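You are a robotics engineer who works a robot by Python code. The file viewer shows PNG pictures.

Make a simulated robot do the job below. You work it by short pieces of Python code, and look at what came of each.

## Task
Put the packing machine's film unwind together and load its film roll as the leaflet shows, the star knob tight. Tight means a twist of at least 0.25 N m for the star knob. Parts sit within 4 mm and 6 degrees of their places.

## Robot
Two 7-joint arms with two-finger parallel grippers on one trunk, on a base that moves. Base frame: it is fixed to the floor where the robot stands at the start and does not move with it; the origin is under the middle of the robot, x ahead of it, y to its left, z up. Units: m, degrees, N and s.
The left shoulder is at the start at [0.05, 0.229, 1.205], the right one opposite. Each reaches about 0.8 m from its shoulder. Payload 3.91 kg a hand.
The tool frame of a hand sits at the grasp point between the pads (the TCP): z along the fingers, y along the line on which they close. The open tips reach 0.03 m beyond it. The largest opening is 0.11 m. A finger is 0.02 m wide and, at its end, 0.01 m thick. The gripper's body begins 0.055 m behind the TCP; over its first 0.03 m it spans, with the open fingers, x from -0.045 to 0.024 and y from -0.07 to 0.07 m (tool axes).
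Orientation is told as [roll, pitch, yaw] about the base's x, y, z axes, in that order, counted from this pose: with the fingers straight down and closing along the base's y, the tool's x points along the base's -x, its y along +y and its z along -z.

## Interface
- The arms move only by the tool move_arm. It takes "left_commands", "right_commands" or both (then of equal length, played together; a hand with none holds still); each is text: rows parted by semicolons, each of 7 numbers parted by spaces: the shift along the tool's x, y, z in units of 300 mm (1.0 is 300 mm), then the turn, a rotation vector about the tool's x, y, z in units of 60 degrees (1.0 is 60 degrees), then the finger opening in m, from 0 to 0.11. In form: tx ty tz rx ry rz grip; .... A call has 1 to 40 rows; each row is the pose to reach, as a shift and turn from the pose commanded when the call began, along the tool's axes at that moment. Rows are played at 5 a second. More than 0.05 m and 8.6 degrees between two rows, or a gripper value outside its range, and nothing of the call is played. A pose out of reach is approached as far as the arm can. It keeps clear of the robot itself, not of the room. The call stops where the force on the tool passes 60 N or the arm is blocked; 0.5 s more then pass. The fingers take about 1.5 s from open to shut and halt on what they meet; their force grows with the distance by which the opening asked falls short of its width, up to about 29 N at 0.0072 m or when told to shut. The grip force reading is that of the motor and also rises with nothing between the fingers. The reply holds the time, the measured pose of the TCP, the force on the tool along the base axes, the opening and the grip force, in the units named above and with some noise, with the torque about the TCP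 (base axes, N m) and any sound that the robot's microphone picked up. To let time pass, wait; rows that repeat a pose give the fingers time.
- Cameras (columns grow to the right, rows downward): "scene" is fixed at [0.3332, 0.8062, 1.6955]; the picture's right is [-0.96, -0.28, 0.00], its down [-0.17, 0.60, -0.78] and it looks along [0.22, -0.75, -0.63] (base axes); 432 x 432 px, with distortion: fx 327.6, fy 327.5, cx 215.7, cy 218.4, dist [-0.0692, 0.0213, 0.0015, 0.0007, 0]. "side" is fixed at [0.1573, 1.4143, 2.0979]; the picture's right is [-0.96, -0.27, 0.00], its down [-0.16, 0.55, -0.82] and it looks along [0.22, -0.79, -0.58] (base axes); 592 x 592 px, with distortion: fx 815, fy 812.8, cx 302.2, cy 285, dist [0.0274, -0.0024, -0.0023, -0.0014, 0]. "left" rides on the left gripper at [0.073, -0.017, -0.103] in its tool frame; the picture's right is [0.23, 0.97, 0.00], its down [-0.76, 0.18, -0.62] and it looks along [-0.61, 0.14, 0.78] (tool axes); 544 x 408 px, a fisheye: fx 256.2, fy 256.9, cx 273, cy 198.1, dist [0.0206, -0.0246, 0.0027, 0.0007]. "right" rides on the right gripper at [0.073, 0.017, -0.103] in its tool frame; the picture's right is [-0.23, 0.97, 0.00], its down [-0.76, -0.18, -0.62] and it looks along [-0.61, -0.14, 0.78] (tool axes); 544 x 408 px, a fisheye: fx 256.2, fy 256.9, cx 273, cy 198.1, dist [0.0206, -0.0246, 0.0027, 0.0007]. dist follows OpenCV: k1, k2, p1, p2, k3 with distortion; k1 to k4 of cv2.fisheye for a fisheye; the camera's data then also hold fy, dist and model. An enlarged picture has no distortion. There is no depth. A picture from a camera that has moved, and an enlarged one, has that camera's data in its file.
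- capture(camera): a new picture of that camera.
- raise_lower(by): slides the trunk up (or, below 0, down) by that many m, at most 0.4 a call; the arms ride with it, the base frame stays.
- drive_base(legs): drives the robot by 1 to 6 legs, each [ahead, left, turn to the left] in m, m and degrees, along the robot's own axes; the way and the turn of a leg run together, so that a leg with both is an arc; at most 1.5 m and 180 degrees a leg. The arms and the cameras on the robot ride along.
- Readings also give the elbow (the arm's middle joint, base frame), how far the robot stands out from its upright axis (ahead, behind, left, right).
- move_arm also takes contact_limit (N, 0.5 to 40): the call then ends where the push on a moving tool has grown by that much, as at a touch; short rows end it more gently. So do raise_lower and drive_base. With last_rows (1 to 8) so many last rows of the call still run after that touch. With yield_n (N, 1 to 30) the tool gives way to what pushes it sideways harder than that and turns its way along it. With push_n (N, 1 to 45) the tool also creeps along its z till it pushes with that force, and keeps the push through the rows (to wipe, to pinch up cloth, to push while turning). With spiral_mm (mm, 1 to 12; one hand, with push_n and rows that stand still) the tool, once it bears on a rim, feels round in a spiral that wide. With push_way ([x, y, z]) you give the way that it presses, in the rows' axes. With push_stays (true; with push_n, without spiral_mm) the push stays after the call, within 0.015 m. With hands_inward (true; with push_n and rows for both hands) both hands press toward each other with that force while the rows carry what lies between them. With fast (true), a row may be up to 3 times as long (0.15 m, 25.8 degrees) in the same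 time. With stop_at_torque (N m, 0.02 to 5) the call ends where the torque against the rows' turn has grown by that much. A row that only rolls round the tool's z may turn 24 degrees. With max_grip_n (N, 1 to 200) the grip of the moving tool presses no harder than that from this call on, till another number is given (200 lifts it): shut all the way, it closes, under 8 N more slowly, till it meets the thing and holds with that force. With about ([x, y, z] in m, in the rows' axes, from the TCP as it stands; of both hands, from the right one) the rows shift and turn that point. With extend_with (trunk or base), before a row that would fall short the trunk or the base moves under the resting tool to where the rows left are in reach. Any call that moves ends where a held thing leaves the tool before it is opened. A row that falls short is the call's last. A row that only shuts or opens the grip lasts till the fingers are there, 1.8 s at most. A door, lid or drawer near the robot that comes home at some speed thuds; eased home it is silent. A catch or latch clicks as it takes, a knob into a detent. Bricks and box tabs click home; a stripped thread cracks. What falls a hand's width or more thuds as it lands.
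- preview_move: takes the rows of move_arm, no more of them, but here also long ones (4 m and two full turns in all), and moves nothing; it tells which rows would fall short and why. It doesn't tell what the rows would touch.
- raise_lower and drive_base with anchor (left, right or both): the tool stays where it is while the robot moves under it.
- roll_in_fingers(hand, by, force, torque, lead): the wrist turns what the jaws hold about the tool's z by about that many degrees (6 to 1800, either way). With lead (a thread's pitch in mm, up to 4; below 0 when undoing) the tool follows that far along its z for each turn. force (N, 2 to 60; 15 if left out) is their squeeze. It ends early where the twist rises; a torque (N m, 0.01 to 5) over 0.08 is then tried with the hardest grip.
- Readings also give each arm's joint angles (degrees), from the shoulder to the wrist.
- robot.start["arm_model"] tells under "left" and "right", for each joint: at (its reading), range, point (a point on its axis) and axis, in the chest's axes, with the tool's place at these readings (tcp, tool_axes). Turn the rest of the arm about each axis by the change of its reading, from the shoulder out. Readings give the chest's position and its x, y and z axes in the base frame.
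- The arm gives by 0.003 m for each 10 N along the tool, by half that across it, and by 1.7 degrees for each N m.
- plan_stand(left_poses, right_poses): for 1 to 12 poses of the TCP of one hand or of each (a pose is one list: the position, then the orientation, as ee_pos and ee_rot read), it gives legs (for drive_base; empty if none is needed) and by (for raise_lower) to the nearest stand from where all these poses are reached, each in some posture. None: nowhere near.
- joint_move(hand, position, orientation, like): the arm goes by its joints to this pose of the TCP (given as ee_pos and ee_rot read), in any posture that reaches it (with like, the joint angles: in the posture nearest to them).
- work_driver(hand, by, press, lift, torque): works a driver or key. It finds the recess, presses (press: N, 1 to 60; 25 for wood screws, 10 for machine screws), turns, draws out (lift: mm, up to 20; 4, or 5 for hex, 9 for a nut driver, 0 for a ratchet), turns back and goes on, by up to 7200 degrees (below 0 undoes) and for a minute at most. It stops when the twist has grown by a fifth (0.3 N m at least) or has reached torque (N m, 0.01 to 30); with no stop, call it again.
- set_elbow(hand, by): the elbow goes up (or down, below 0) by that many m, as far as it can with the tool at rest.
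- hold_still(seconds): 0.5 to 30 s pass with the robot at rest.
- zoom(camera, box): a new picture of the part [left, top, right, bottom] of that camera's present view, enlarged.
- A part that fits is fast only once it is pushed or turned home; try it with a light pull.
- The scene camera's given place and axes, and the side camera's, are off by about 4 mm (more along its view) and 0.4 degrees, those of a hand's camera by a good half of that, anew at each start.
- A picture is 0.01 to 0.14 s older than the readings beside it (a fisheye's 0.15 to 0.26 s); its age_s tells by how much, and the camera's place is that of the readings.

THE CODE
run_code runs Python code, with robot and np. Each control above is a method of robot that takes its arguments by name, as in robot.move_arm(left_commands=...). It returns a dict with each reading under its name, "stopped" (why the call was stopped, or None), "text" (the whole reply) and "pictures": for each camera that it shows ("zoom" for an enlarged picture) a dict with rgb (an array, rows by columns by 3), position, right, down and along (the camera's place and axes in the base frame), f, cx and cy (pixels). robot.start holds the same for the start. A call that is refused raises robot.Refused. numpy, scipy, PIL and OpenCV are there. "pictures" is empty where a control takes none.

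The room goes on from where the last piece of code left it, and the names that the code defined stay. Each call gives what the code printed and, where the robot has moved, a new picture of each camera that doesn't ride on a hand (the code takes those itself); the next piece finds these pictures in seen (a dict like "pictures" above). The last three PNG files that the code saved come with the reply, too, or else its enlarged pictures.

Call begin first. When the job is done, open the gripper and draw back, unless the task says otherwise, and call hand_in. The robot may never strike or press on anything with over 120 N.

Request:
begin()

```text
The code runs in /workdir/runs/start0.
clock: 0.0
left_ee_pos: [0.2792, 0.2151, 1.295]
left_ee_rot: [0.1, 0.0, 0.0]
left_ft_force: [0.3, 0.2, 0.0]
left_moment: [0.0, 0.01, 0.0]
left_finger_gap: 0.1098
left_finger_force: 0.0
left_joint angles: [-7.4, 133.7, 50.5, 114.8, -34.2, 98.0, -127.3]
left_elbow: [0.0901, 0.4428, 1.4269]
right_ee_pos: [0.2834, -0.0538, 1.3315]
right_ee_rot: [0.0, 0.0, -0.1]
right_ft_force: [0.2, -0.3, -0.3]
right_moment: [0.0, -0.01, -0.04]
right_finger_gap: 0.1102
right_finger_force: 0.1
right_joint angles: [124.9, 20.2, -66.9, 97.8, -48.4, 115.2, -85.6]
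right_elbow: [0.2892, -0.319, 1.3815]
trunk travel left (down, up): [-0.425, 0.078]
robot x, y, heading: [-0.0029, 0.002, 0.1]
stands out: [0.353, 0.295, 0.514, 0.384]
chest position: [-0.0001, -0.0007, 1.2041]
chest axes: [[1.0, 0.0, 0.0], [0.0, 1.0, 0.0], [0.0, 0.0, 1.0]]
at 0 s; pictures: scene, side
```

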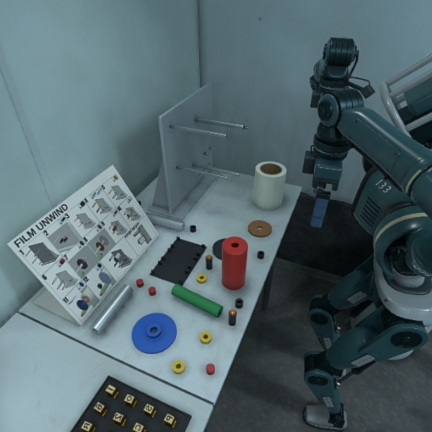

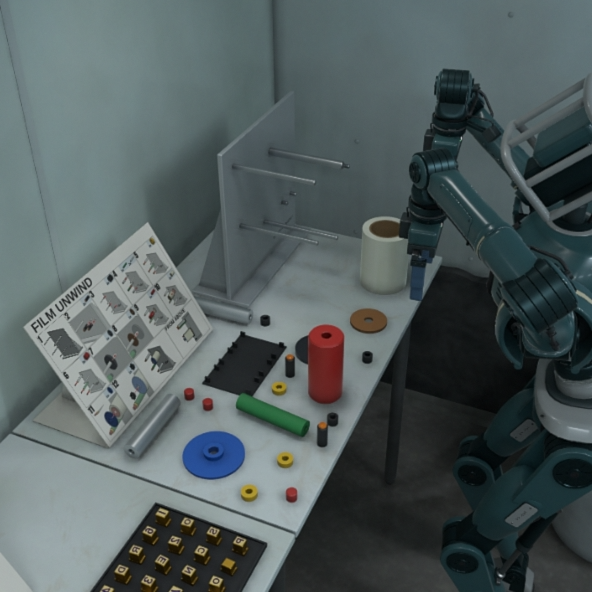

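```python
print(robot.start.keys())
print(robot.start['arm_model'])
r=robot.zoom(camera='side',box=[15,215,225,455])
r=robot.zoom(camera='side',box=[170,80,420,330])
r=robot.zoom(camera='side',box=[120,280,400,530])
print(r['pictures']['zoom'].keys(), r['pictures']['zoom']['rgb'].shape)
```

```text
dict_keys(['stopped', 'text', 'clock', 'left_ee_pos', 'left_ee_rot', 'left_ft_force', 'left_moment', 'left_finger_gap', 'left_finger_force', 'left_joint angles', 'left_elbow', 'right_ee_pos', 'right_ee_rot', 'right_ft_force', 'right_moment', 'right_finger_gap', 'right_finger_force', 'right_joint angles', 'right_elbow', 'trunk travel left (down, up)', 'robot x, y, heading', 'stands out', 'chest position', 'chest axes', 'pictures', 'arm_model'])
{'left': {'at': [-7.44, 133.72, 50.49, 114.84, -34.15, 97.99, -127.31], 'range': [[-66.0, 170.0], [-23.0, 147.0], [-147.0, 147.0], [2.0, 144.0], [-164.0, 164.0], [-115.0, 115.0], [-172.0, 172.0]], 'point': [[0.05, 0.1646, 0.0], [0.05, 0.229, 0.0], [0.0583, 0.2962, 0.0637], [0.0918, 0.4424, 0.2219], [0.157, 0.3754, 0.2516], [0.2795, 0.2148, 0.28], [0.2795, 0.2148, 0.225]], 'axis': [[0.0, -1.0, 0.0], [0.9916, 0.0, -0.1294], [-0.0895, -0.7227, -0.6853], [0.7055, 0.4397, -0.5558], [-0.6005, 0.7875, -0.1391], [0.7952, 0.6064, 0.0002], [-0.0002, 0.0, 1.0]], 'slides': [False, False, False, False, False, False, False], 'tcp': [0.2795, 0.2148, 0.09], 'tool_axes': [[-1.0, -0.0003, -0.0002], [-0.0003, 1.0, 0.0], [0.0002, 0.0, -1.0]]}, 'right': {'at': [124.95, 20.2, -66.88, 97.84, -48.36, 115.16, -85.55], 'range': [[-66.0, 170.0], [-23.0, 147.0], [-147.0, 147.0], [2.0, 144.0], [-164.0, 164.0], [-115.0, 115.0], [-172.0, 172.0]], 'point': [[0.05, -0.1646, 0.0], [0.05, -0.229, 0.0], [0.1215, -0.2611, 0.05], [0.2892, -0.3188, 0.1767], [0.2978, -0.2366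, 0.2296], [0.2835, -0.0526, 0.3165], [0.2835, -0.0526, 0.2615]], 'axis': [[0.0, -1.0, 0.0], [0.5729, 0.0, -0.8197], [0.7693, -0.3452, 0.5376], [-0.638, -0.3685, 0.6761], [-0.0699, 0.9021, 0.4257], [-0.997, -0.0773, -0.0001], [0.0001, 0.0006, -1.0]], 'slides': [False, False, False, False, False, False, False], 'tcp': [0.2835, -0.0525, 0.1265], 'tool_axes': [[-1.0, 0.0003, -0.0001], [0.0003, 1.0, 0.0006], [0.0001, 0.0006, -1.0]]}}
dict_keys(['position', 'right', 'down', 'along', 'f', 'cx', 'cy', 'age_s', 'rgb']) (592, 592, 3)
at 0 s; pictures: 002_zoom.png, 003_zoom.png, 004_zoom.png
```

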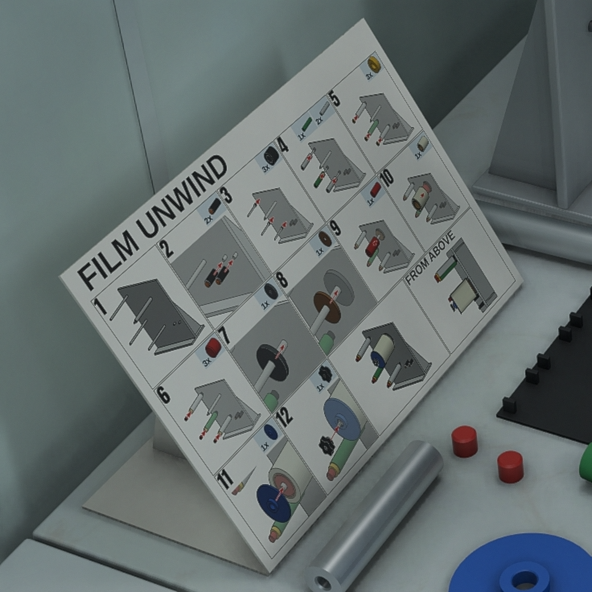

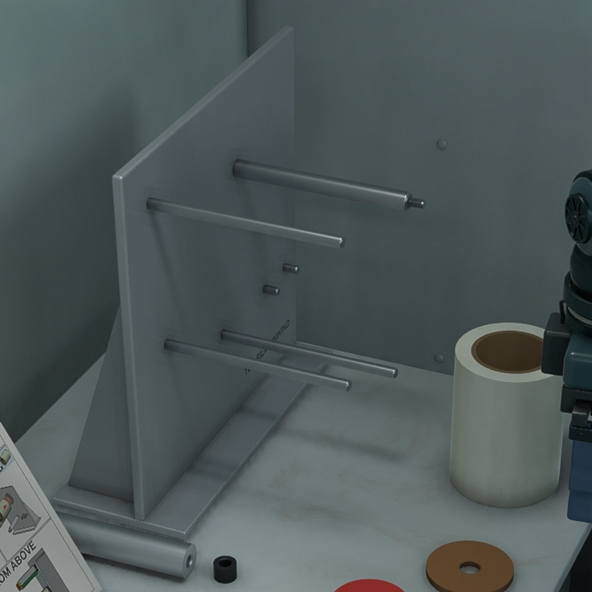

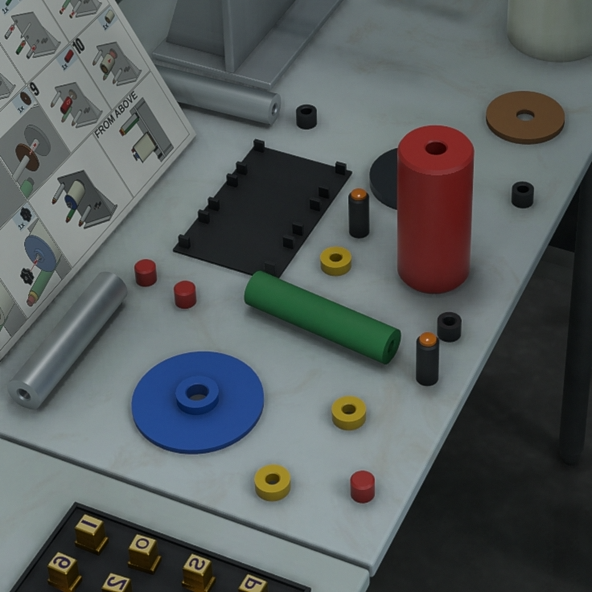

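```python
from PIL import Image
import cv2
def save(p,name):
    Image.fromarray(p['rgb'] if isinstance(p,dict) else p).save(name)
a=robot.zoom(camera='side',box=[35,280,135,380])['pictures']['zoom']
b=robot.zoom(camera='side',box=[105,235,205,335])['pictures']['zoom']
c=robot.zoom(camera='side',box=[75,340,175,440])['pictures']['zoom']
d=robot.zoom(camera='side',box=[115,290,215,390])['pictures']['zoom']
save(np.vstack([np.hstack([a['rgb'],b['rgb']]),np.hstack([c['rgb'],d['rgb']])]),'leaf.png')
l=robot.capture(camera='left')['pictures']['left']
r=robot.capture(camera='right')['pictures']['right']
save(l,'l.png');save(r,'r.png')
print({k:v for k,v in l.items() if k!='rgb'})
print({k:v for k,v in robot.start['pictures']['side'].items() if k!='rgb'})
```

```text
{'position': array([0.2055, 0.1974, 1.3976]), 'right': array([-2.273e-01,  9.738e-01, -8.000e-04]), 'down': array([0.7623, 0.1785, 0.6221]), 'along': array([ 0.606 ,  0.1408, -0.7829]), 'f': 256.2, 'cx': 273.0, 'cy': 198.1, 'fy': 256.9, 'dist': array([ 0.0206, -0.0246,  0.0027,  0.0007]), 'model': 'fisheye', 'age_s': 0.226}
{'position': array([0.1573, 1.4143, 2.0979]), 'right': array([-0.9617, -0.2739,  0.    ]), 'down': array([-0.1578,  0.5542, -0.8173]), 'along': array([ 0.2239, -0.786 , -0.5762]), 'f': 815.0, 'cx': 302.2, 'cy': 285.0, 'fy': 812.8, 'dist': array([ 0.0274, -0.0024, -0.0023, -0.0014,  0.    ]), 'model': 'radial', 'age_s': 0.036}
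at 0 s; pictures: leaf.png, l.png, r.png
```

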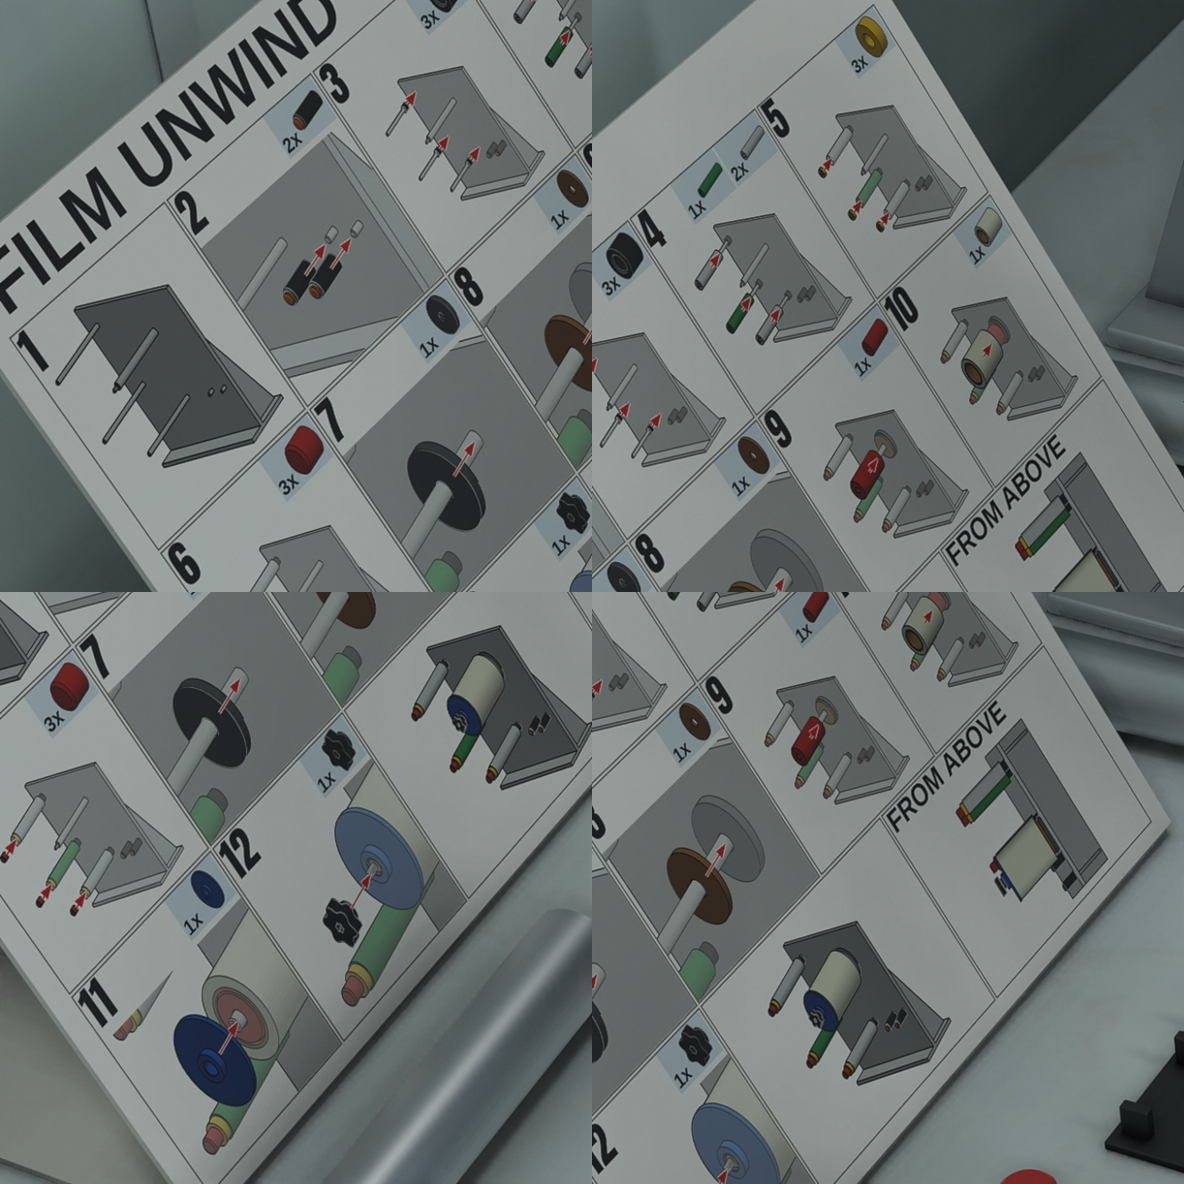

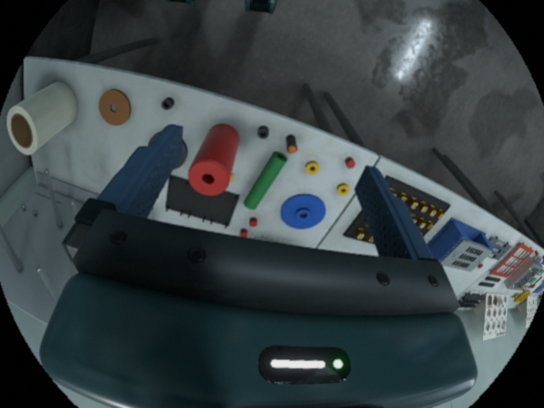

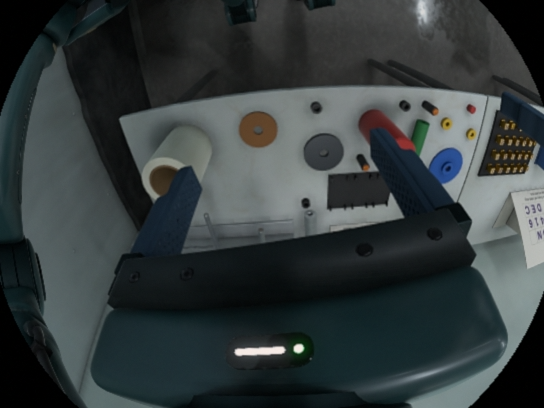

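```python
from scipy.spatial.transform import Rotation as Rot
def ray(p,u,v):
    f=p['f'];fy=p.get('fy',f)
    x=(u-p['cx'])/f;y=(v-p['cy'])/fy
    if 'dist' in p and p['dist'] is not None and np.any(p['dist']):
        K=np.array([[f,0,p['cx']],[0,fy,p['cy']],[0,0,1.]])
        pt=np.array([[[u,v]]],float)
        if p.get('model')=='fisheye':
            x,y=cv2.fisheye.undistortPoints(pt,K,np.array(p['dist'],float).reshape(4,1))[0,0]
        else:
            x,y=cv2.undistortPoints(pt,K,np.array(p['dist'],float))[0,0]
    d=np.array(p['right'])*x+np.array(p['down'])*y+np.array(p['along'])
    return np.array(p['position'],float),d/np.linalg.norm(d)
def proj(p,P):
    P=np.atleast_2d(np.array(P,float))-p['position']
    Q=np.stack([P@p['right'],P@p['down'],P@p['along']],1)
    f=p['f'];fy=p.get('fy',f)
    K=np.array([[f,0,p['cx']],[0,fy,p['cy']],[0,0,1.]])
    if 'dist' in p and p['dist'] is not None and np.any(p['dist']):
        if p.get('model')=='fisheye':
            r=np.hypot(Q[:,0],Q[:,1]);th=np.arctan2(r,Q[:,2]);k=p['dist']
            td=th*(1+k[0]*th**2+k[1]*th**4+k[2]*th**6+k[3]*th**8)
            s=td/np.maximum(r,1e-12)
            return np.stack([f*Q[:,0]*s+p['cx'],fy*Q[:,1]*s+p['cy']],1)
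        return cv2.projectPoints(Q.reshape(-1,1,3),np.zeros(3),np.zeros(3),K,np.array(p['dist'],float))[0].reshape(-1,2)
    return np.stack([f*Q[:,0]/Q[:,2]+p['cx'],fy*Q[:,1]/Q[:,2]+p['cy']],1)
def onz(p,u,v,z):
    o,d=ray(p,u,v);return o+d*(z-o[2])/d[2]
def onplane(p,u,v,P0,n):
    o,d=ray(p,u,v);return o+d*np.dot(np.array(P0)-o,n)/np.dot(d,n)
def tri(*obs):
    A=np.zeros((3,3));b=np.zeros(3);rs=[]
    for p,u,v in obs:
        o,d=ray(p,u,v);M=np.eye(3)-np.outer(d,d);A+=M;b+=M@o;rs.append((o,M))
    X=np.linalg.solve(A,b)
    return X,[round(float(np.linalg.norm(M@(X-o))),4) for o,M in rs]
np.set_printoptions(precision=4,suppress=True)
Z=lambda cam,box: robot.zoom(camera=cam,box=[float(x) for x in box])['pictures']['zoom']
zl=Z('side',[15,215,225,455])
# rectify leaflet
src=np.float32([[59,275],[363,18],[523,282],[272,573]])
W,H=1600,1130
def rect(zs):
    out=np.zeros((H,W,3),np.uint8)
    dst=np.float32([[0,0],[W,0],[W,H],[0,H]])
    Hm=cv2.getPerspectiveTransform(dst,src)
    uu,vv=np.meshgrid(np.arange(W),np.arange(H))
    q=cv2.perspectiveTransform(np.stack([uu,vv],-1).reshape(-1,1,2).astype(np.float32),Hm).reshape(-1,2)
    D=np.outer((q[:,0]-zl['cx'])/zl['f'],zl['right'])+np.outer((q[:,1]-zl['cy'])/zl['f'],zl['down'])+zl['along']
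    for z in [zl]+zs:
        w=proj(z,z['position']+D).astype(np.float32).reshape(H,W,2)
        m=(w[...,0]>1)&(w[...,0]<590)&(w[...,1]>1)&(w[...,1]<590)
        im=cv2.remap(z['rgb'],w[...,0],w[...,1],cv2.INTER_CUBIC)
        out[m]=im[m]
    return out
e=Z('side',[20,300,120,400])
save(np.clip(rect([e,a,b,c,d])*1.7,0,255).astype(np.uint8),'leafrect.png')
s1=Z('scene',[90,190,290,390]);save(s1,'s1.png')
s2=Z('scene',[130,70,310,250]);save(s2,'s2.png')
```

```text
at 0 s; pictures: leafrect.png, s1.png, s2.png
```

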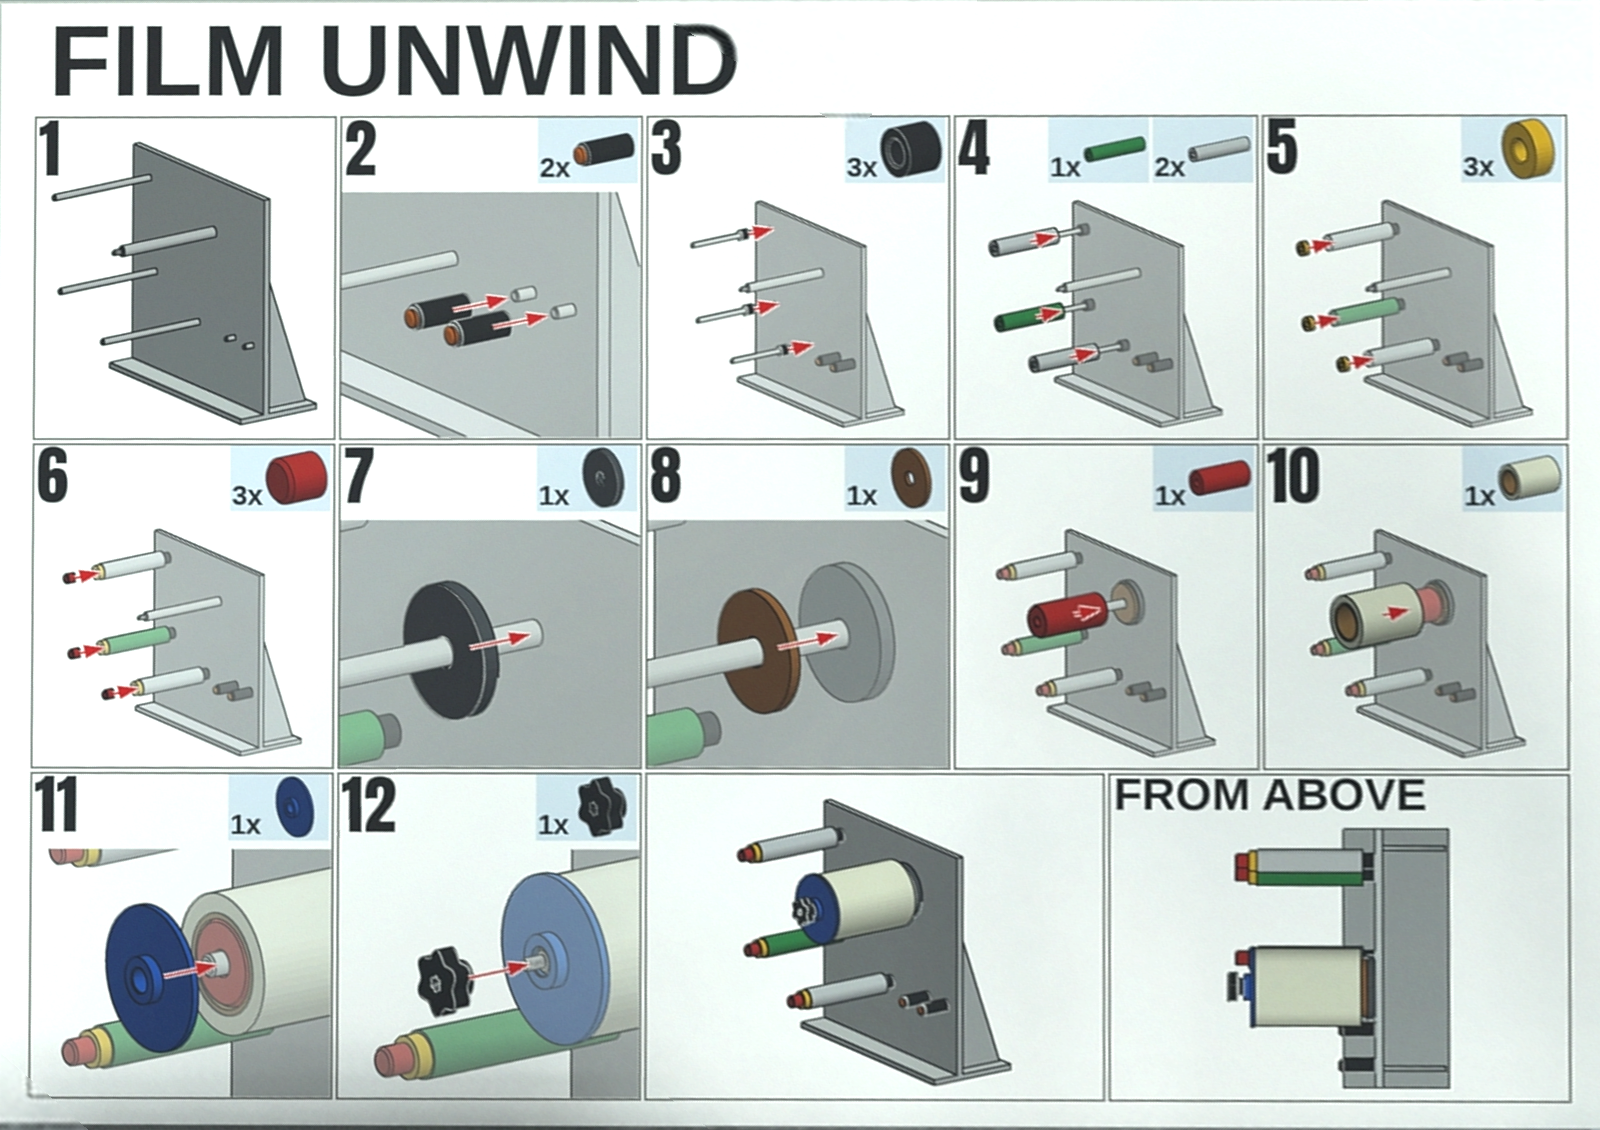

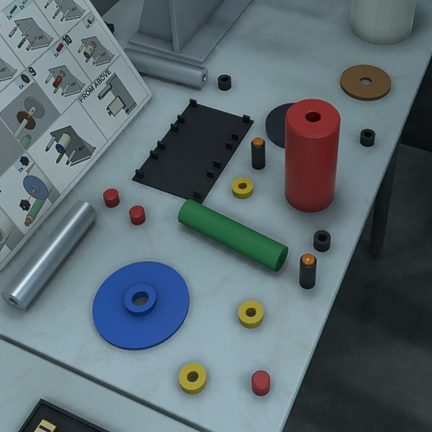

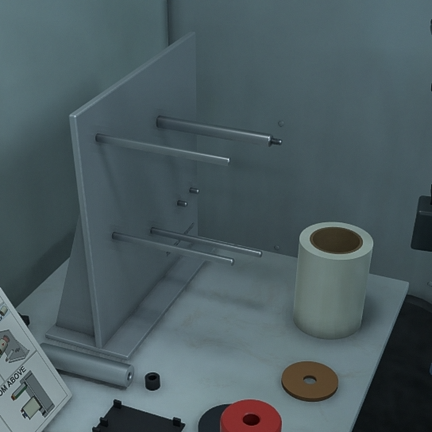

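```python
zl1=Z('left',[140,90,380,270]);save(zl1,'zl1.png')
zr1=Z('right',[130,80,410,290]);save(zr1,'zr1.png')
s3=Z('scene',[120,180,192,252]);save(s3,'s3.png')
print(zl1['rgb'].shape)
S=robot.start['pictures']['side'];SC=robot.start['pictures']['scene']
print(tri((S,326,335),(l,208,179),(SC,235,244)))
print(tri((S,369,319),(l,114,108),(r,258,130)))
print(tri((S,213,451),(l,303,214),(r,446,168)))
```

```text
(544, 544, 3)
(array([0.4671, 0.1417, 1.0499]), [0.002, 0.0064, 0.0062])
(array([ 0.4256, -0.1204,  0.9019]), [0.0035, 0.0049, 0.0014])
(array([0.6341, 0.3766, 0.895 ]), [0.0036, 0.0045, 0.0009])
at 0 s; pictures: zl1.png, zr1.png, s3.png
```

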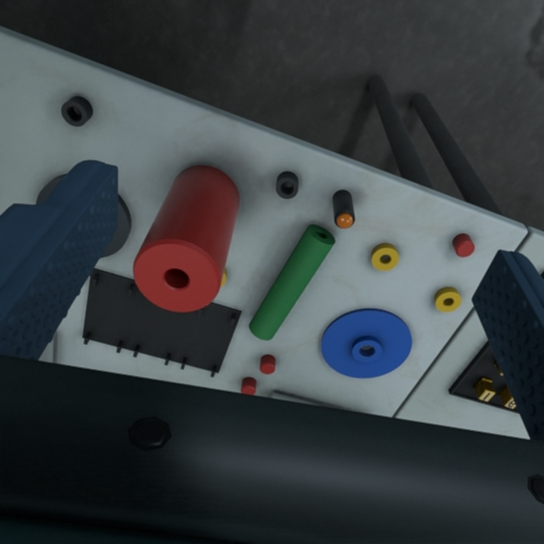

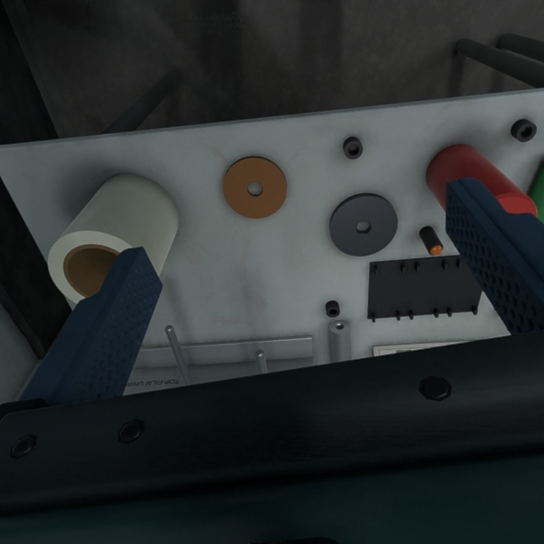

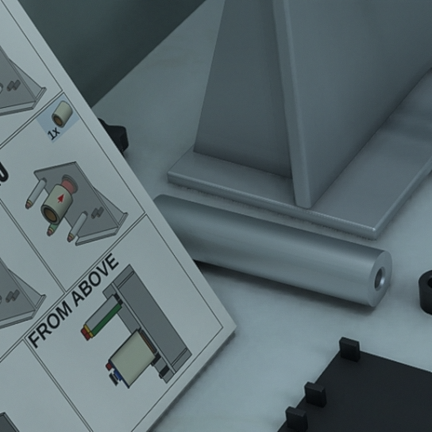

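```python
zA=Z('side',[170,80,420,330]); zB=Z('side',[120,280,400,530])
for n,(u,v),(u2,v2) in [('brown',(525,115),(255,188)),('spacerA',(523,187),(352,150)),('spacerB',(306,110),(332,311)),('sens1',(359,193),(437,249)),('spacerC',(449,320),(523,131))]:
    print(n,tri((zB,u,v),(zr1,u2,v2)))
for n,(u,v),(u2,v2) in [('y1',(349,409),(385,259)),('y2',(273,478),(448,301)),('cap3',(362,480),(463,247)),('sens2',(428,339),(345,221)),('cap1',(146,267),(249,387)),('cap2',(185,289),(267,366)),('blue',(197,392),(367,351)),('mand',(436,148),(177,278))]:
    print(n,tri((zB,u,v),(zl1,u2,v2)))
print('pin tips',tri((zA,395,373),(zr1,169,329)),tri((zA,349,385),(zr1,261,353)))
for n,(u,v),(u2,v2) in [('top tip',(343,242),(229,161)),('sp tip',(423,204),(281,142)),('low tip',(395,373),(261,254)),('mid tip',(349,385),(233,262)),('top root',(150,204),(98,138)),('sp root',(237,168),(159,121)),('stud1',(296,269),(197,190)),('stud2',(277,291),(186,204))]:
    print(n,tri((zA,u,v),(s2,u2,v2)))
for n,p,(u,v) in [('tbl FL',S,(296,533)),('tbl FR',S,(443,258)),('tbl BL',S,(13,432)),('leaf BL',S,(111,446)),('leaf BR',S,(212,329)),('base corner',zA,(186,539)),('base back',zA,(55,502)),('base far',zA,(330,358)),('knob',s3,(112,140)),('roller end',s3,(375,300))]:
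    print(n,onz(p,u,v,0.89))
```

```text
brown (array([ 0.4281, -0.1202,  0.9019]), [0.0013, 0.0013])
spacerA (array([0.4028, 0.0136, 0.9103]), [0.0003, 0.0003])
spacerB (array([ 0.6655, -0.0514,  0.9078]), [0.0031, 0.0031])
sens1 (array([0.5555, 0.109 , 0.9428]), [0.0017, 0.0017])
spacerC (array([0.4306, 0.2236, 0.9041]), [0.0008, 0.0008])
y1 (array([0.4911, 0.3566, 0.8977]), [0.0025, 0.0025])
y2 (array([0.5322, 0.4528, 0.8969]), [0.0028, 0.0028])
cap3 (array([0.4542, 0.4367, 0.9013]), [0.003, 0.003])
sens2 (array([0.4337, 0.2895, 0.9394]), [0.0024, 0.0024])
cap1 (array([0.7418, 0.2349, 0.8996]), [0.0056, 0.0056])
cap2 (array([0.693 , 0.2529, 0.8998]), [0.0043, 0.0043])
blue (array([0.6326, 0.3786, 0.9005]), [0.0029, 0.0029])
mand (array([0.4653, 0.144 , 1.0472]), [0.0034, 0.0034])
pin tips (array([ 0.5451, -0.2668,  1.025 ]), [0.0019, 0.0019]) (array([ 0.5617, -0.141 ,  1.0828]), [0.0025, 0.0025])
top tip (array([ 0.5537, -0.067 ,  1.2828]), [0.0026, 0.0026])
sp tip (array([ 0.5278, -0.2765,  1.223 ]), [0.0031, 0.0031])
low tip (array([ 0.5539, -0.2936,  1.0131]), [0.0035, 0.0035])
mid tip (array([ 0.5686, -0.1569,  1.0773]), [0.0027, 0.0027])
top root (array([ 0.7465, -0.1012,  1.2765]), [0.0001, 0.0001])
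sp root (array([ 0.7151, -0.2617,  1.242 ]), [0.0016, 0.0016])
stud1 (array([ 0.6552, -0.2626,  1.1358]), [0.0024, 0.0024])
stud2 (array([ 0.6642, -0.2285,  1.1271]), [0.0013, 0.0013])
tbl FL [0.425  0.5145 0.89  ]
tbl FR [ 0.2959 -0.4591  0.89  ]
tbl BL [1.0503 0.4307 0.89  ]
leaf BL [0.841 0.412 0.89 ]
leaf BR [0.7836 0.0015 0.89  ]
base corner [ 0.727  -0.1028  0.89  ]
base back [ 0.8838 -0.1271  0.89  ]
base far [ 0.6789 -0.4929  0.89  ]
knob [ 0.9497 -0.1608  0.89  ]
roller end [ 0.7122 -0.0517  0.89  ]
at 0 s; pictures: 018_zoom.png, 019_zoom.png
```

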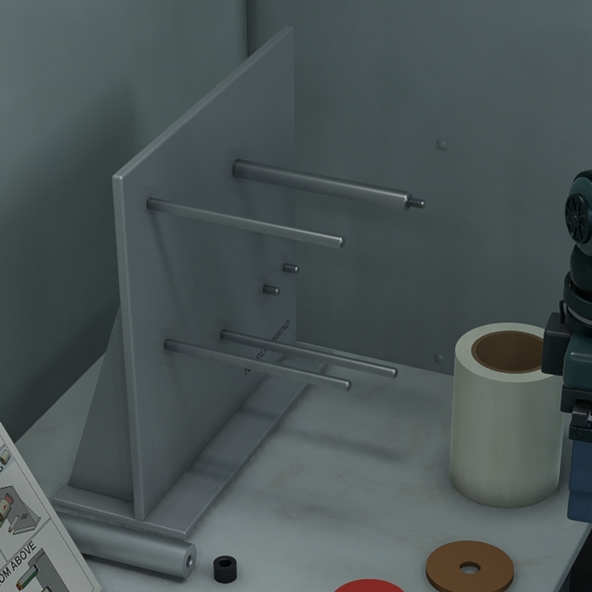

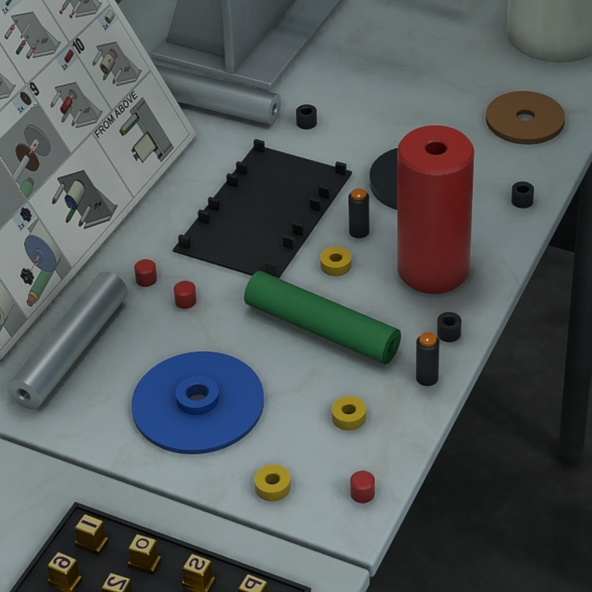

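```python
import time
R0=np.diag([-1.,1,-1])
def Rrpy(r,p,y): return Rot.from_euler('xyz',[r,p,y],degrees=True).as_matrix()@R0
def rpy(R): return Rot.from_matrix(R@R0).as_euler('xyz',degrees=True)
rs=[robot.hold_still(seconds=0.5) for i in range(6)]
for x in rs: print(x['left_ee_pos'],x['left_ee_rot'],x['right_ee_pos'],x['right_ee_rot'],x['robot x, y, heading'],x['chest position'],x['right_ft_force'])
print(rs[-1]['text'])
for i in range(3):
    c=robot.capture(camera='right'); p=c['pictures']['right']; print(p['position'],p['along'],p['right'],c.get('right_ee_pos'))
print(c.keys())
```

```text
[0.2792, 0.2151, 1.2949] [0.1, 0.0, 0.0] [0.2835, -0.0538, 1.3315] [0.0, 0.0, -0.1] [-0.0029, 0.002, 0.1] [-0.0001, -0.0007, 1.2041] [0.3, -0.8, 0.4]
[0.2792, 0.2151, 1.295] [0.1, 0.0, 0.0] [0.2834, -0.0538, 1.3315] [0.0, 0.0, -0.1] [-0.0029, 0.002, 0.1] [-0.0001, -0.0007, 1.2041] [-0.4, 0.2, 0.2]
[0.2792, 0.2151, 1.295] [0.1, 0.0, 0.0] [0.2834, -0.0538, 1.3315] [0.0, 0.0, -0.1] [-0.0029, 0.002, 0.1] [-0.0001, -0.0007, 1.2041] [-0.1, 0.4, 0.6]
[0.2792, 0.2151, 1.295] [0.1, 0.0, 0.0] [0.2834, -0.0538, 1.3315] [0.0, 0.0, -0.1] [-0.0029, 0.002, 0.1] [-0.0001, -0.0007, 1.2041] [-0.1, -0.1, 0.5]
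[0.2792, 0.2151, 1.295] [0.1, 0.0, 0.0] [0.2834, -0.0538, 1.3315] [0.0, 0.0, -0.1] [-0.0029, 0.002, 0.1] [-0.0001, -0.0007, 1.2041] [-0.5, 0.0, 0.1]
[0.2792, 0.2151, 1.295] [0.1, 0.0, 0.0] [0.2834, -0.0538, 1.3315] [0.0, 0.0, -0.1] [-0.0029, 0.002, 0.1] [-0.0001, -0.0007, 1.2041] [0.0, 0.1, -0.7]
clock: 3.1
left_ee_pos: [0.2792, 0.2151, 1.295]
left_ee_rot: [0.1, 0.0, 0.0]
left_ft_force: [0.0, 0.1, -0.3]
left_mean force: [0.46, 0.16, 0.06]
left_moment: [-0.01, 0.0, 0.03]
left_finger_gap: 0.1098
left_finger_force: 0.1
left_joint angles: [-7.4, 133.7, 50.5, 114.8, -34.2, 98.0, -127.3]
left_elbow: [0.0901, 0.4428, 1.4269]
right_ee_pos: [0.2834, -0.0538, 1.3315]
right_ee_rot: [0.0, 0.0, -0.1]
right_ft_force: [0.0, 0.1, -0.7]
right_mean force: [0.08, 0.09, 0.04]
right_moment: [0.0, -0.01, 0.02]
right_finger_gap: 0.1102
right_finger_force: 0.1
right_joint angles: [124.9, 20.2, -66.9, 97.8, -48.4, 115.2, -85.6]
right_elbow: [0.2892, -0.319, 1.3815]
trunk travel left (down, up): [-0.425, 0.078]
robot x, y, heading: [-0.0029, 0.002, 0.1]
stands out: [0.353, 0.295, 0.514, 0.384]
chest position: [-0.0001, -0.0007, 1.2041]
chest axes: [[1.0, 0.0, 0.0], [0.0, 1.0, 0.0], [0.0, 0.0, 1.0]]
[ 0.2104 -0.036   1.4353] [ 0.6067 -0.1414 -0.7822] [0.2272 0.9739 0.0002] None
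[ 0.2104 -0.036   1.4353] [ 0.6067 -0.1414 -0.7822] [0.2272 0.9739 0.0002] None
[ 0.2104 -0.036   1.4353] [ 0.6067 -0.1414 -0.7822] [0.2272 0.9739 0.0002] None
dict_keys(['stopped', 'text', 'taken', 'pictures'])
at 3 s; pictures: scene, side
```

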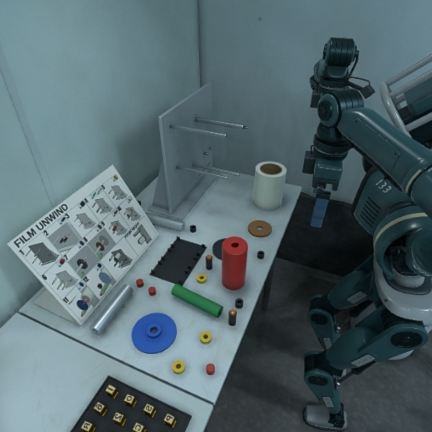

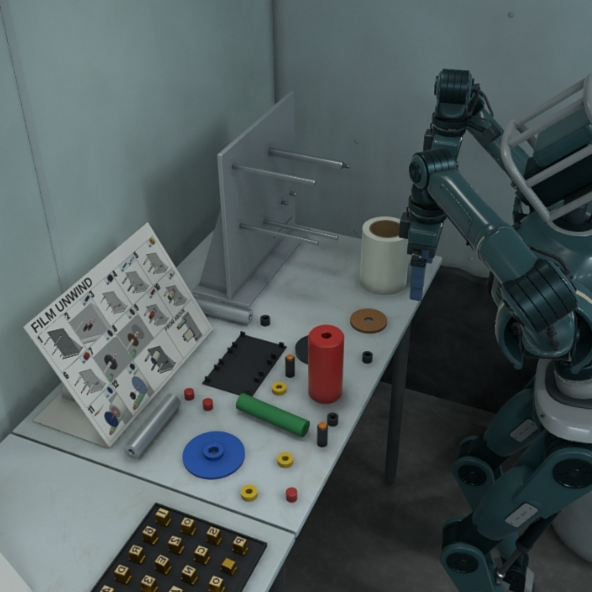

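```python
from scipy.optimize import least_squares
AM=robot.start['arm_model']
ST=dict(rs[-1])
LOG=[]
def upd(r):
    global LAST
    LAST=r
    for k,v in r.items():
        if k not in('pictures',): ST[k]=v
    if r.get('stopped'): print('STOPPED:',r['stopped'])
    for ln in r['text'].split('\n'):
        key=ln.split(':')[0]
        if not(key.startswith(('left_','right_')) or key in('clock','trunk travel left (down, up)','robot x, y, heading','stands out','chest position','chest axes')) and ln.strip():
            print('  >>',ln)
    return r
def pose(h): return np.array(ST[h+'_ee_pos'],float),Rrpy(*ST[h+'_ee_rot'])
def q_of(h): return np.array(ST[h+'_joint angles'],float)
def chest(): return np.array(ST['chest position'],float),np.array(ST['chest axes'],float).T
def fk(h,q,ch=None):
    m=AM[h];cp,cR=ch if ch is not None else chest()
    R=np.eye(3);t=np.zeros(3);pts=[]
    for i in range(7):
        a=np.array(m['axis'][i]);a=a/np.linalg.norm(a);p=np.array(m['point'][i])
        pts.append(R@p+t)
        th=np.radians(q[i]-m['at'][i]);K=np.array([[0,-a[2],a[1]],[a[2],0,-a[0]],[-a[1],a[0],0]])
        Ri=np.eye(3)+np.sin(th)*K+(1-np.cos(th))*K@K
        t=t+R@(p-Ri@p);R=R@Ri
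    P=R@np.array(m['tcp'])+t;RR=R@np.array(m['tool_axes']).T
    return cp+cR@P,cR@RR,np.array([cp+cR@x for x in pts])
def ik(h,p,R,q0,ch=None,marg=4,w=0.0003):
    rg=np.array(AM[h]['range']);lo=rg[:,0]+marg;hi=rg[:,1]-marg
    q0=np.clip(q0,lo+1e-3,hi-1e-3)
    def f(q):
        P,RR,_=fk(h,q,ch)
        return np.r_[(P-p)*10,Rot.from_matrix(RR@R.T).as_rotvec()*2,(q-q0)*w*0.1]
    s=least_squares(f,q0,bounds=(lo,hi),x_scale=30,max_nfev=60)
    P,RR,pts=fk(h,s.x,ch)
    return s.x,np.linalg.norm(P-p),np.degrees(Rot.from_matrix(RR@R.T).magnitude()),pts
def iks(h,p,R,n=12,ch=None):
    rg=np.array(AM[h]['range']);out=[];rng=np.random.default_rng(0)
    for i in range(n):
        q,e,ea,pts=ik(h,p,R,rg[:,0]+(rg[:,1]-rg[:,0])*(0.1+0.8*rng.random(7)),ch)
        if e<0.001 and ea<0.5: out.append((q,pts[3]))
    return out
GR={'left':0.11,'right':0.11}
def mkrows(p0,Rc,wps,g0,step=0.03,astep=7.0):
    rows=[];pa,Ra=p0,Rc;g=g0
    for w in wps:
        pb=np.array(w[0],float) if w[0] is not None else pa
        Rb=w[1] if len(w)>1 and w[1] is not None else Ra
        if len(w)>2 and w[2] is not None: g=w[2]
        rv=Rot.from_matrix(Ra.T@Rb).as_rotvec()
        n=max(1,int(np.ceil(max(np.linalg.norm(pb-pa)/step,np.degrees(np.linalg.norm(rv))/astep)-1e-9)))
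        for i in range(1,n+1):
            s=i/n;P=pa+(pb-pa)*s;R=Ra@Rot.from_rotvec(rv*s).as_matrix()
            rows.append((P,R,g))
        pa,Ra=pb,Rb
    return rows
def rowtxt(p0,Rc,rows):
    return '; '.join(' '.join('%.6f'%x for x in np.r_[Rc.T@(P-p0)/0.3,np.degrees(Rot.from_matrix(Rc.T@R).as_rotvec())/60,g]) for P,R,g in rows)
def stat(h):
    print(h,'pos',ST[h+'_ee_pos'],'rot',ST[h+'_ee_rot'],'F',ST.get(h+'_ft_force'),'M',ST[h+'_moment'],'gap',ST[h+'_finger_gap'],'gf',ST[h+'_finger_force'],'q',ST[h+'_joint angles'],'elb',ST[h+'_elbow'],'chz',ST['chest position'][2])
def prev(h,wps):
    p0,Rc=pose(h);rows=mkrows(p0,Rc,wps,GR[h],step=0.05,astep=8.5)
    if len(rows)>40: rows=mkrows(p0,Rc,wps,GR[h],step=0.15,astep=25)
    return robot.preview_move(**{h+'_commands':rowtxt(p0,Rc,rows)})
def go(h,wps,step=0.03,astep=7.0,quiet=False,**kw):
    if isinstance(wps,tuple): wps=[wps]
    p0,Rc=pose(h);rows=mkrows(p0,Rc,wps,GR[h],step,astep)
    while rows:
        ch_,rows=rows[:24],rows[24:]
        r=upd(robot.move_arm(**{h+'_commands':rowtxt(p0,Rc,ch_)},**kw));GR[h]=ch_[-1][2]
        if r['stopped']: break
        p0,Rc=ch_[-1][0],ch_[-1][1]
        if np.linalg.norm(pose(h)[0]-p0)>0.01: print('fell short',pose(h)[0]-p0);break
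    if not quiet: stat(h)
    return r
for h in('left','right'):
    P,R,pts=fk(h,q_of(h));print(P,rpy(R),pts[3],pts[5])
x=prev('right',[([0.40,-0.25,1.33],Rrpy(0,-50,-7))]);print(x['text'])
x=prev('left',[([0.55,0.1,1.42],Rrpy(0,-25,-25))]);print(x['text'])
```

```text
[0.2796 0.2142 1.2945] [-0.0111 -0.1096  0.0521] [0.0915 0.4418 1.426 ] [0.2792 0.2143 1.4845]
[ 0.2838 -0.0533  1.3304] [ 0.0074  0.0267 -0.022 ] [ 0.2893 -0.3195  1.3806] [ 0.2839 -0.0533  1.5204]
every row is in reach
left hand would fall short: row 4, 5, 6, 7 (row 4: joint 2 at its end (1 is at the shoulder); short by 0.006 m and 1.0 degrees; another posture of the arm reaches the last pose; with extend_with the robot looks for a place from which the rows are in reach)
at 3 s; pictures: scene, side
```

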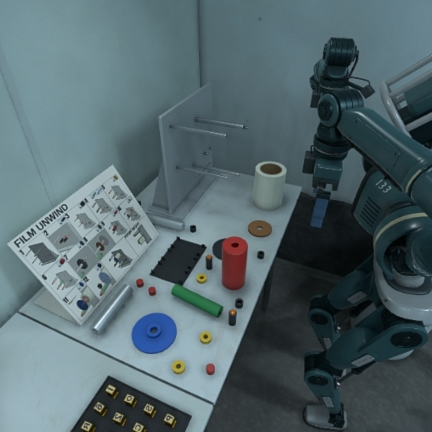

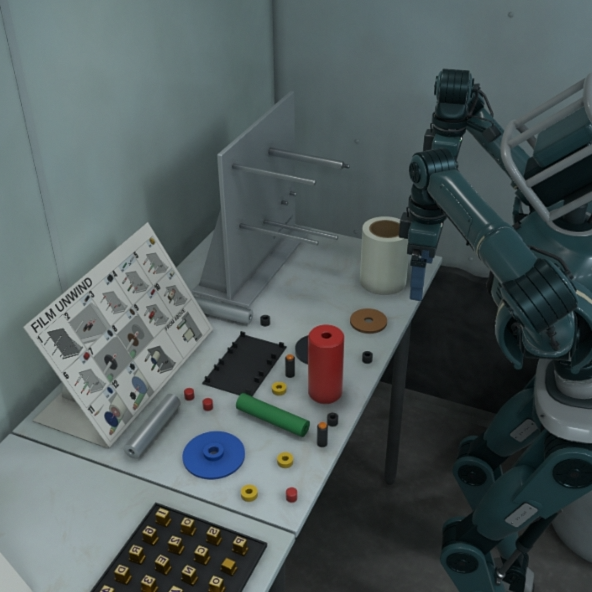

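```python
PICS={}
def cap(cam,name=None):
    p=robot.capture(camera=cam)['pictures'][cam]
    if cam in('left','right'): p['tcp'],p['R']=pose(cam)
    p['cam']=cam
    if name: PICS[name]=p; save(p,name+'.png')
    return p
def Z(cam,box,name=None):
    p=robot.zoom(camera=cam,box=[float(x) for x in box])['pictures']['zoom']
    if cam in('left','right'): p['tcp'],p['R']=pose(cam)
    p['cam']=cam
    if name: PICS[name]=p; save(p,name+'.png')
    return p
go('right',([0.36,-0.25,1.30],Rrpy(0,-40,-7)))
p=cap('right','r1')
```

```text
>> right joints allow a turn about the tool's z of: [280.0, -60.0]
right pos [0.3621, -0.2491, 1.3009] rot [0.1, -39.8, -7.0] F [0.4, -0.1, 0.1] M [-0.02, 0.01, 0.0] gap 0.1102 gf 0.0 q [138.3, 62.9, -86.1, 127.2, -81.7, 100.9, -109.8] elb [0.1549, -0.4975, 1.3271] chz 1.2039
at 5 s; pictures: scene, side, r1.png
```

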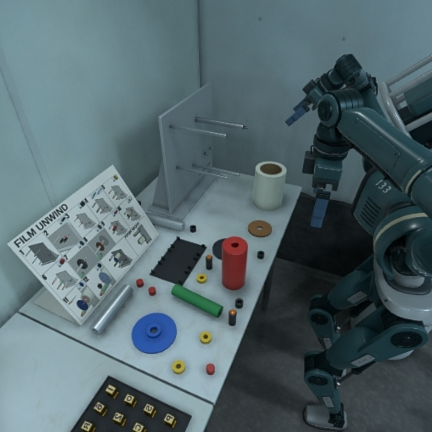

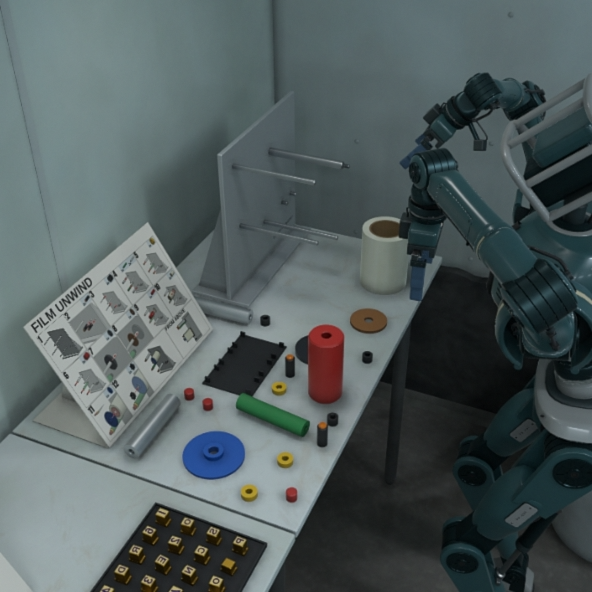

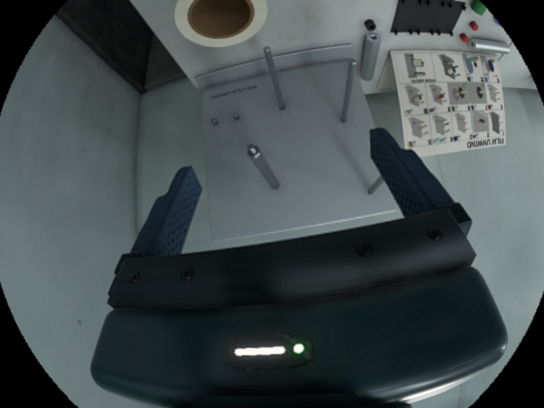

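```python
upd(robot.hold_still(seconds=0.5));stat('right')
Z('right',[190,30,400,240],'r1z')
x=prev('right',[([0.45,-0.1,1.40],Rrpy(0,-30,-7)),([0.60,0.0,1.40],Rrpy(0,-15,-7))]);print(x['text'])
```

```text
right pos [0.3618, -0.2493, 1.301] rot [0.0, -39.8, -7.0] F [-1.0, 0.3, 0.7] M [-0.02, 0.0, -0.02] gap 0.1102 gf 0.1 q [138.3, 62.8, -86.1, 127.2, -81.6, 100.9, -109.7] elb [0.1569, -0.4956, 1.3247] chz 1.2039
right hand would fall short: row 7, 8 (row 7: the arm is stretched; short by 0.011 m and 1.0 degrees; no clear posture reaches the last pose from here; it does with the base 0.2 m ahead and 0.0 to the left; with extend_with the robot looks for a place from which the rows are in reach)
at 6 s; pictures: scene, side, r1z.png
```

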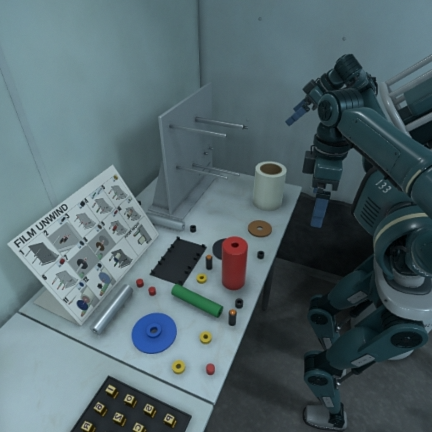

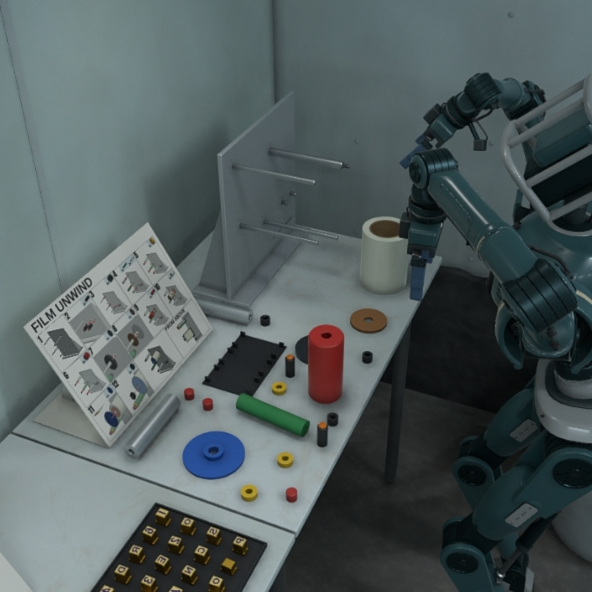

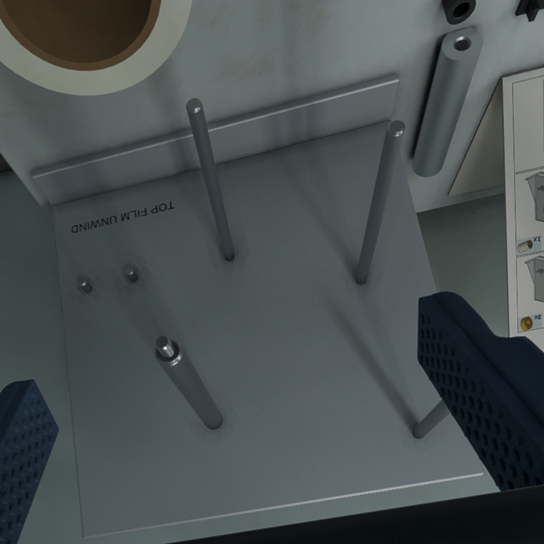

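```python
go('right',[([0.42,-0.12,1.40],Rrpy(0,-30,-7)),([0.55,0.03,1.40],Rrpy(0,-25,-15))])
upd(robot.hold_still(seconds=0.5));stat('right')
p=cap('right','r2')
u=proj(p,[0.92,-0.12,0.89])[0];print(u)
Z('right',[u[0]-70,u[1]-70,u[0]+70,u[1]+70],'r2z')
```

```text
>> right hand out of reach, approached as far as the arm can: row 13 (row 13: the arm is stretched; short by 0.015 m and 1.0 degrees)
  >> right joints allow a turn about the tool's z of: [10.0, -40.0]
fell short [-0.0136 -0.0107 -0.0007]
right pos [0.5364, 0.0193, 1.3993] rot [0.3, -25.5, -14.5] F [0.1, -0.4, -0.1] M [0.01, 0.01, 0.0] gap 0.1102 gf 0.2 q [132.8, -18.9, -96.4, 14.5, -78.9, 106.7, -133.8] elb [0.2634, -0.1085, 1.3954] chz 1.2041
right pos [0.5364, 0.0191, 1.3996] rot [0.3, -25.5, -14.5] F [-0.4, 0.8, -0.4] M [0.04, -0.03, -0.02] gap 0.1102 gf 0.1 q [132.8, -18.9, -96.3, 14.6, -78.9, 106.6, -133.7] elb [0.2634, -0.1085, 1.3954] chz 1.2041
[270.533  101.8528]
at 9 s; pictures: scene, side, r2.png, r2z.png
```

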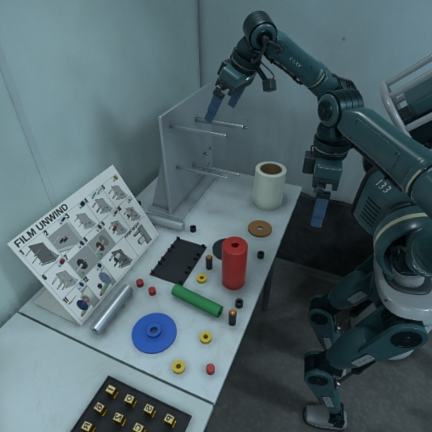

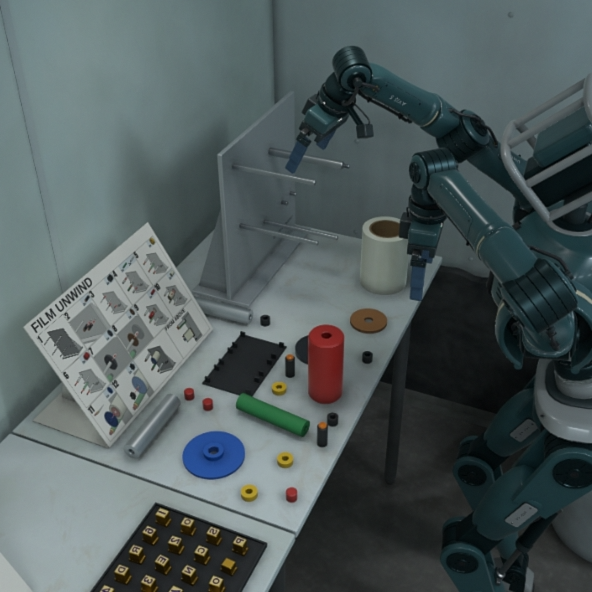

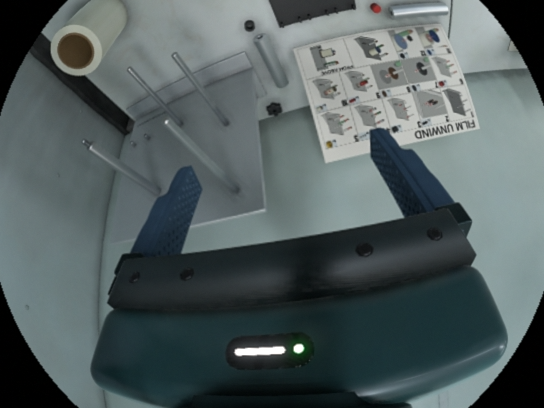

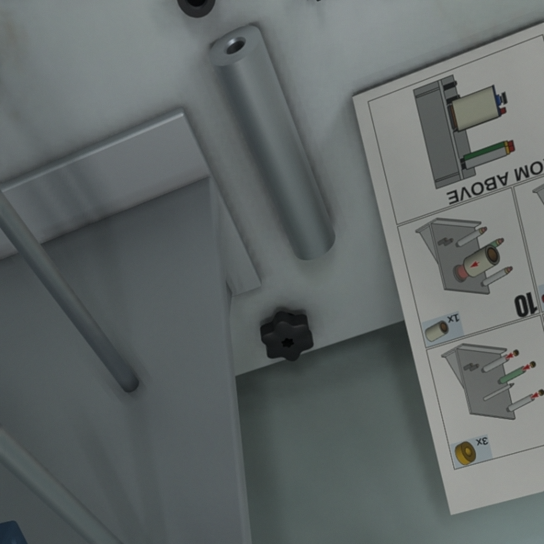

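```python
Z('right',[70,40,250,220],'r2a')
A=Z('right',[290,20,390,120]);B=Z('right',[375,15,475,115]);C=Z('right',[300,75,400,175]);D=Z('right',[385,55,485,155])
im=np.vstack([np.hstack([A['rgb'],B['rgb']]),np.hstack([C['rgb'],D['rgb']])])[::-1,::-1]
save(np.clip(im*1.4,0,255).astype(np.uint8),'leaf2.png')
print(tri((PICS['r2z'],287,343),(s3,105,133)))
```

```text
(array([ 0.9227, -0.1128,  0.9338]), [0.0013, 0.0013])
at 9 s; pictures: r2a.png, leaf2.png
```

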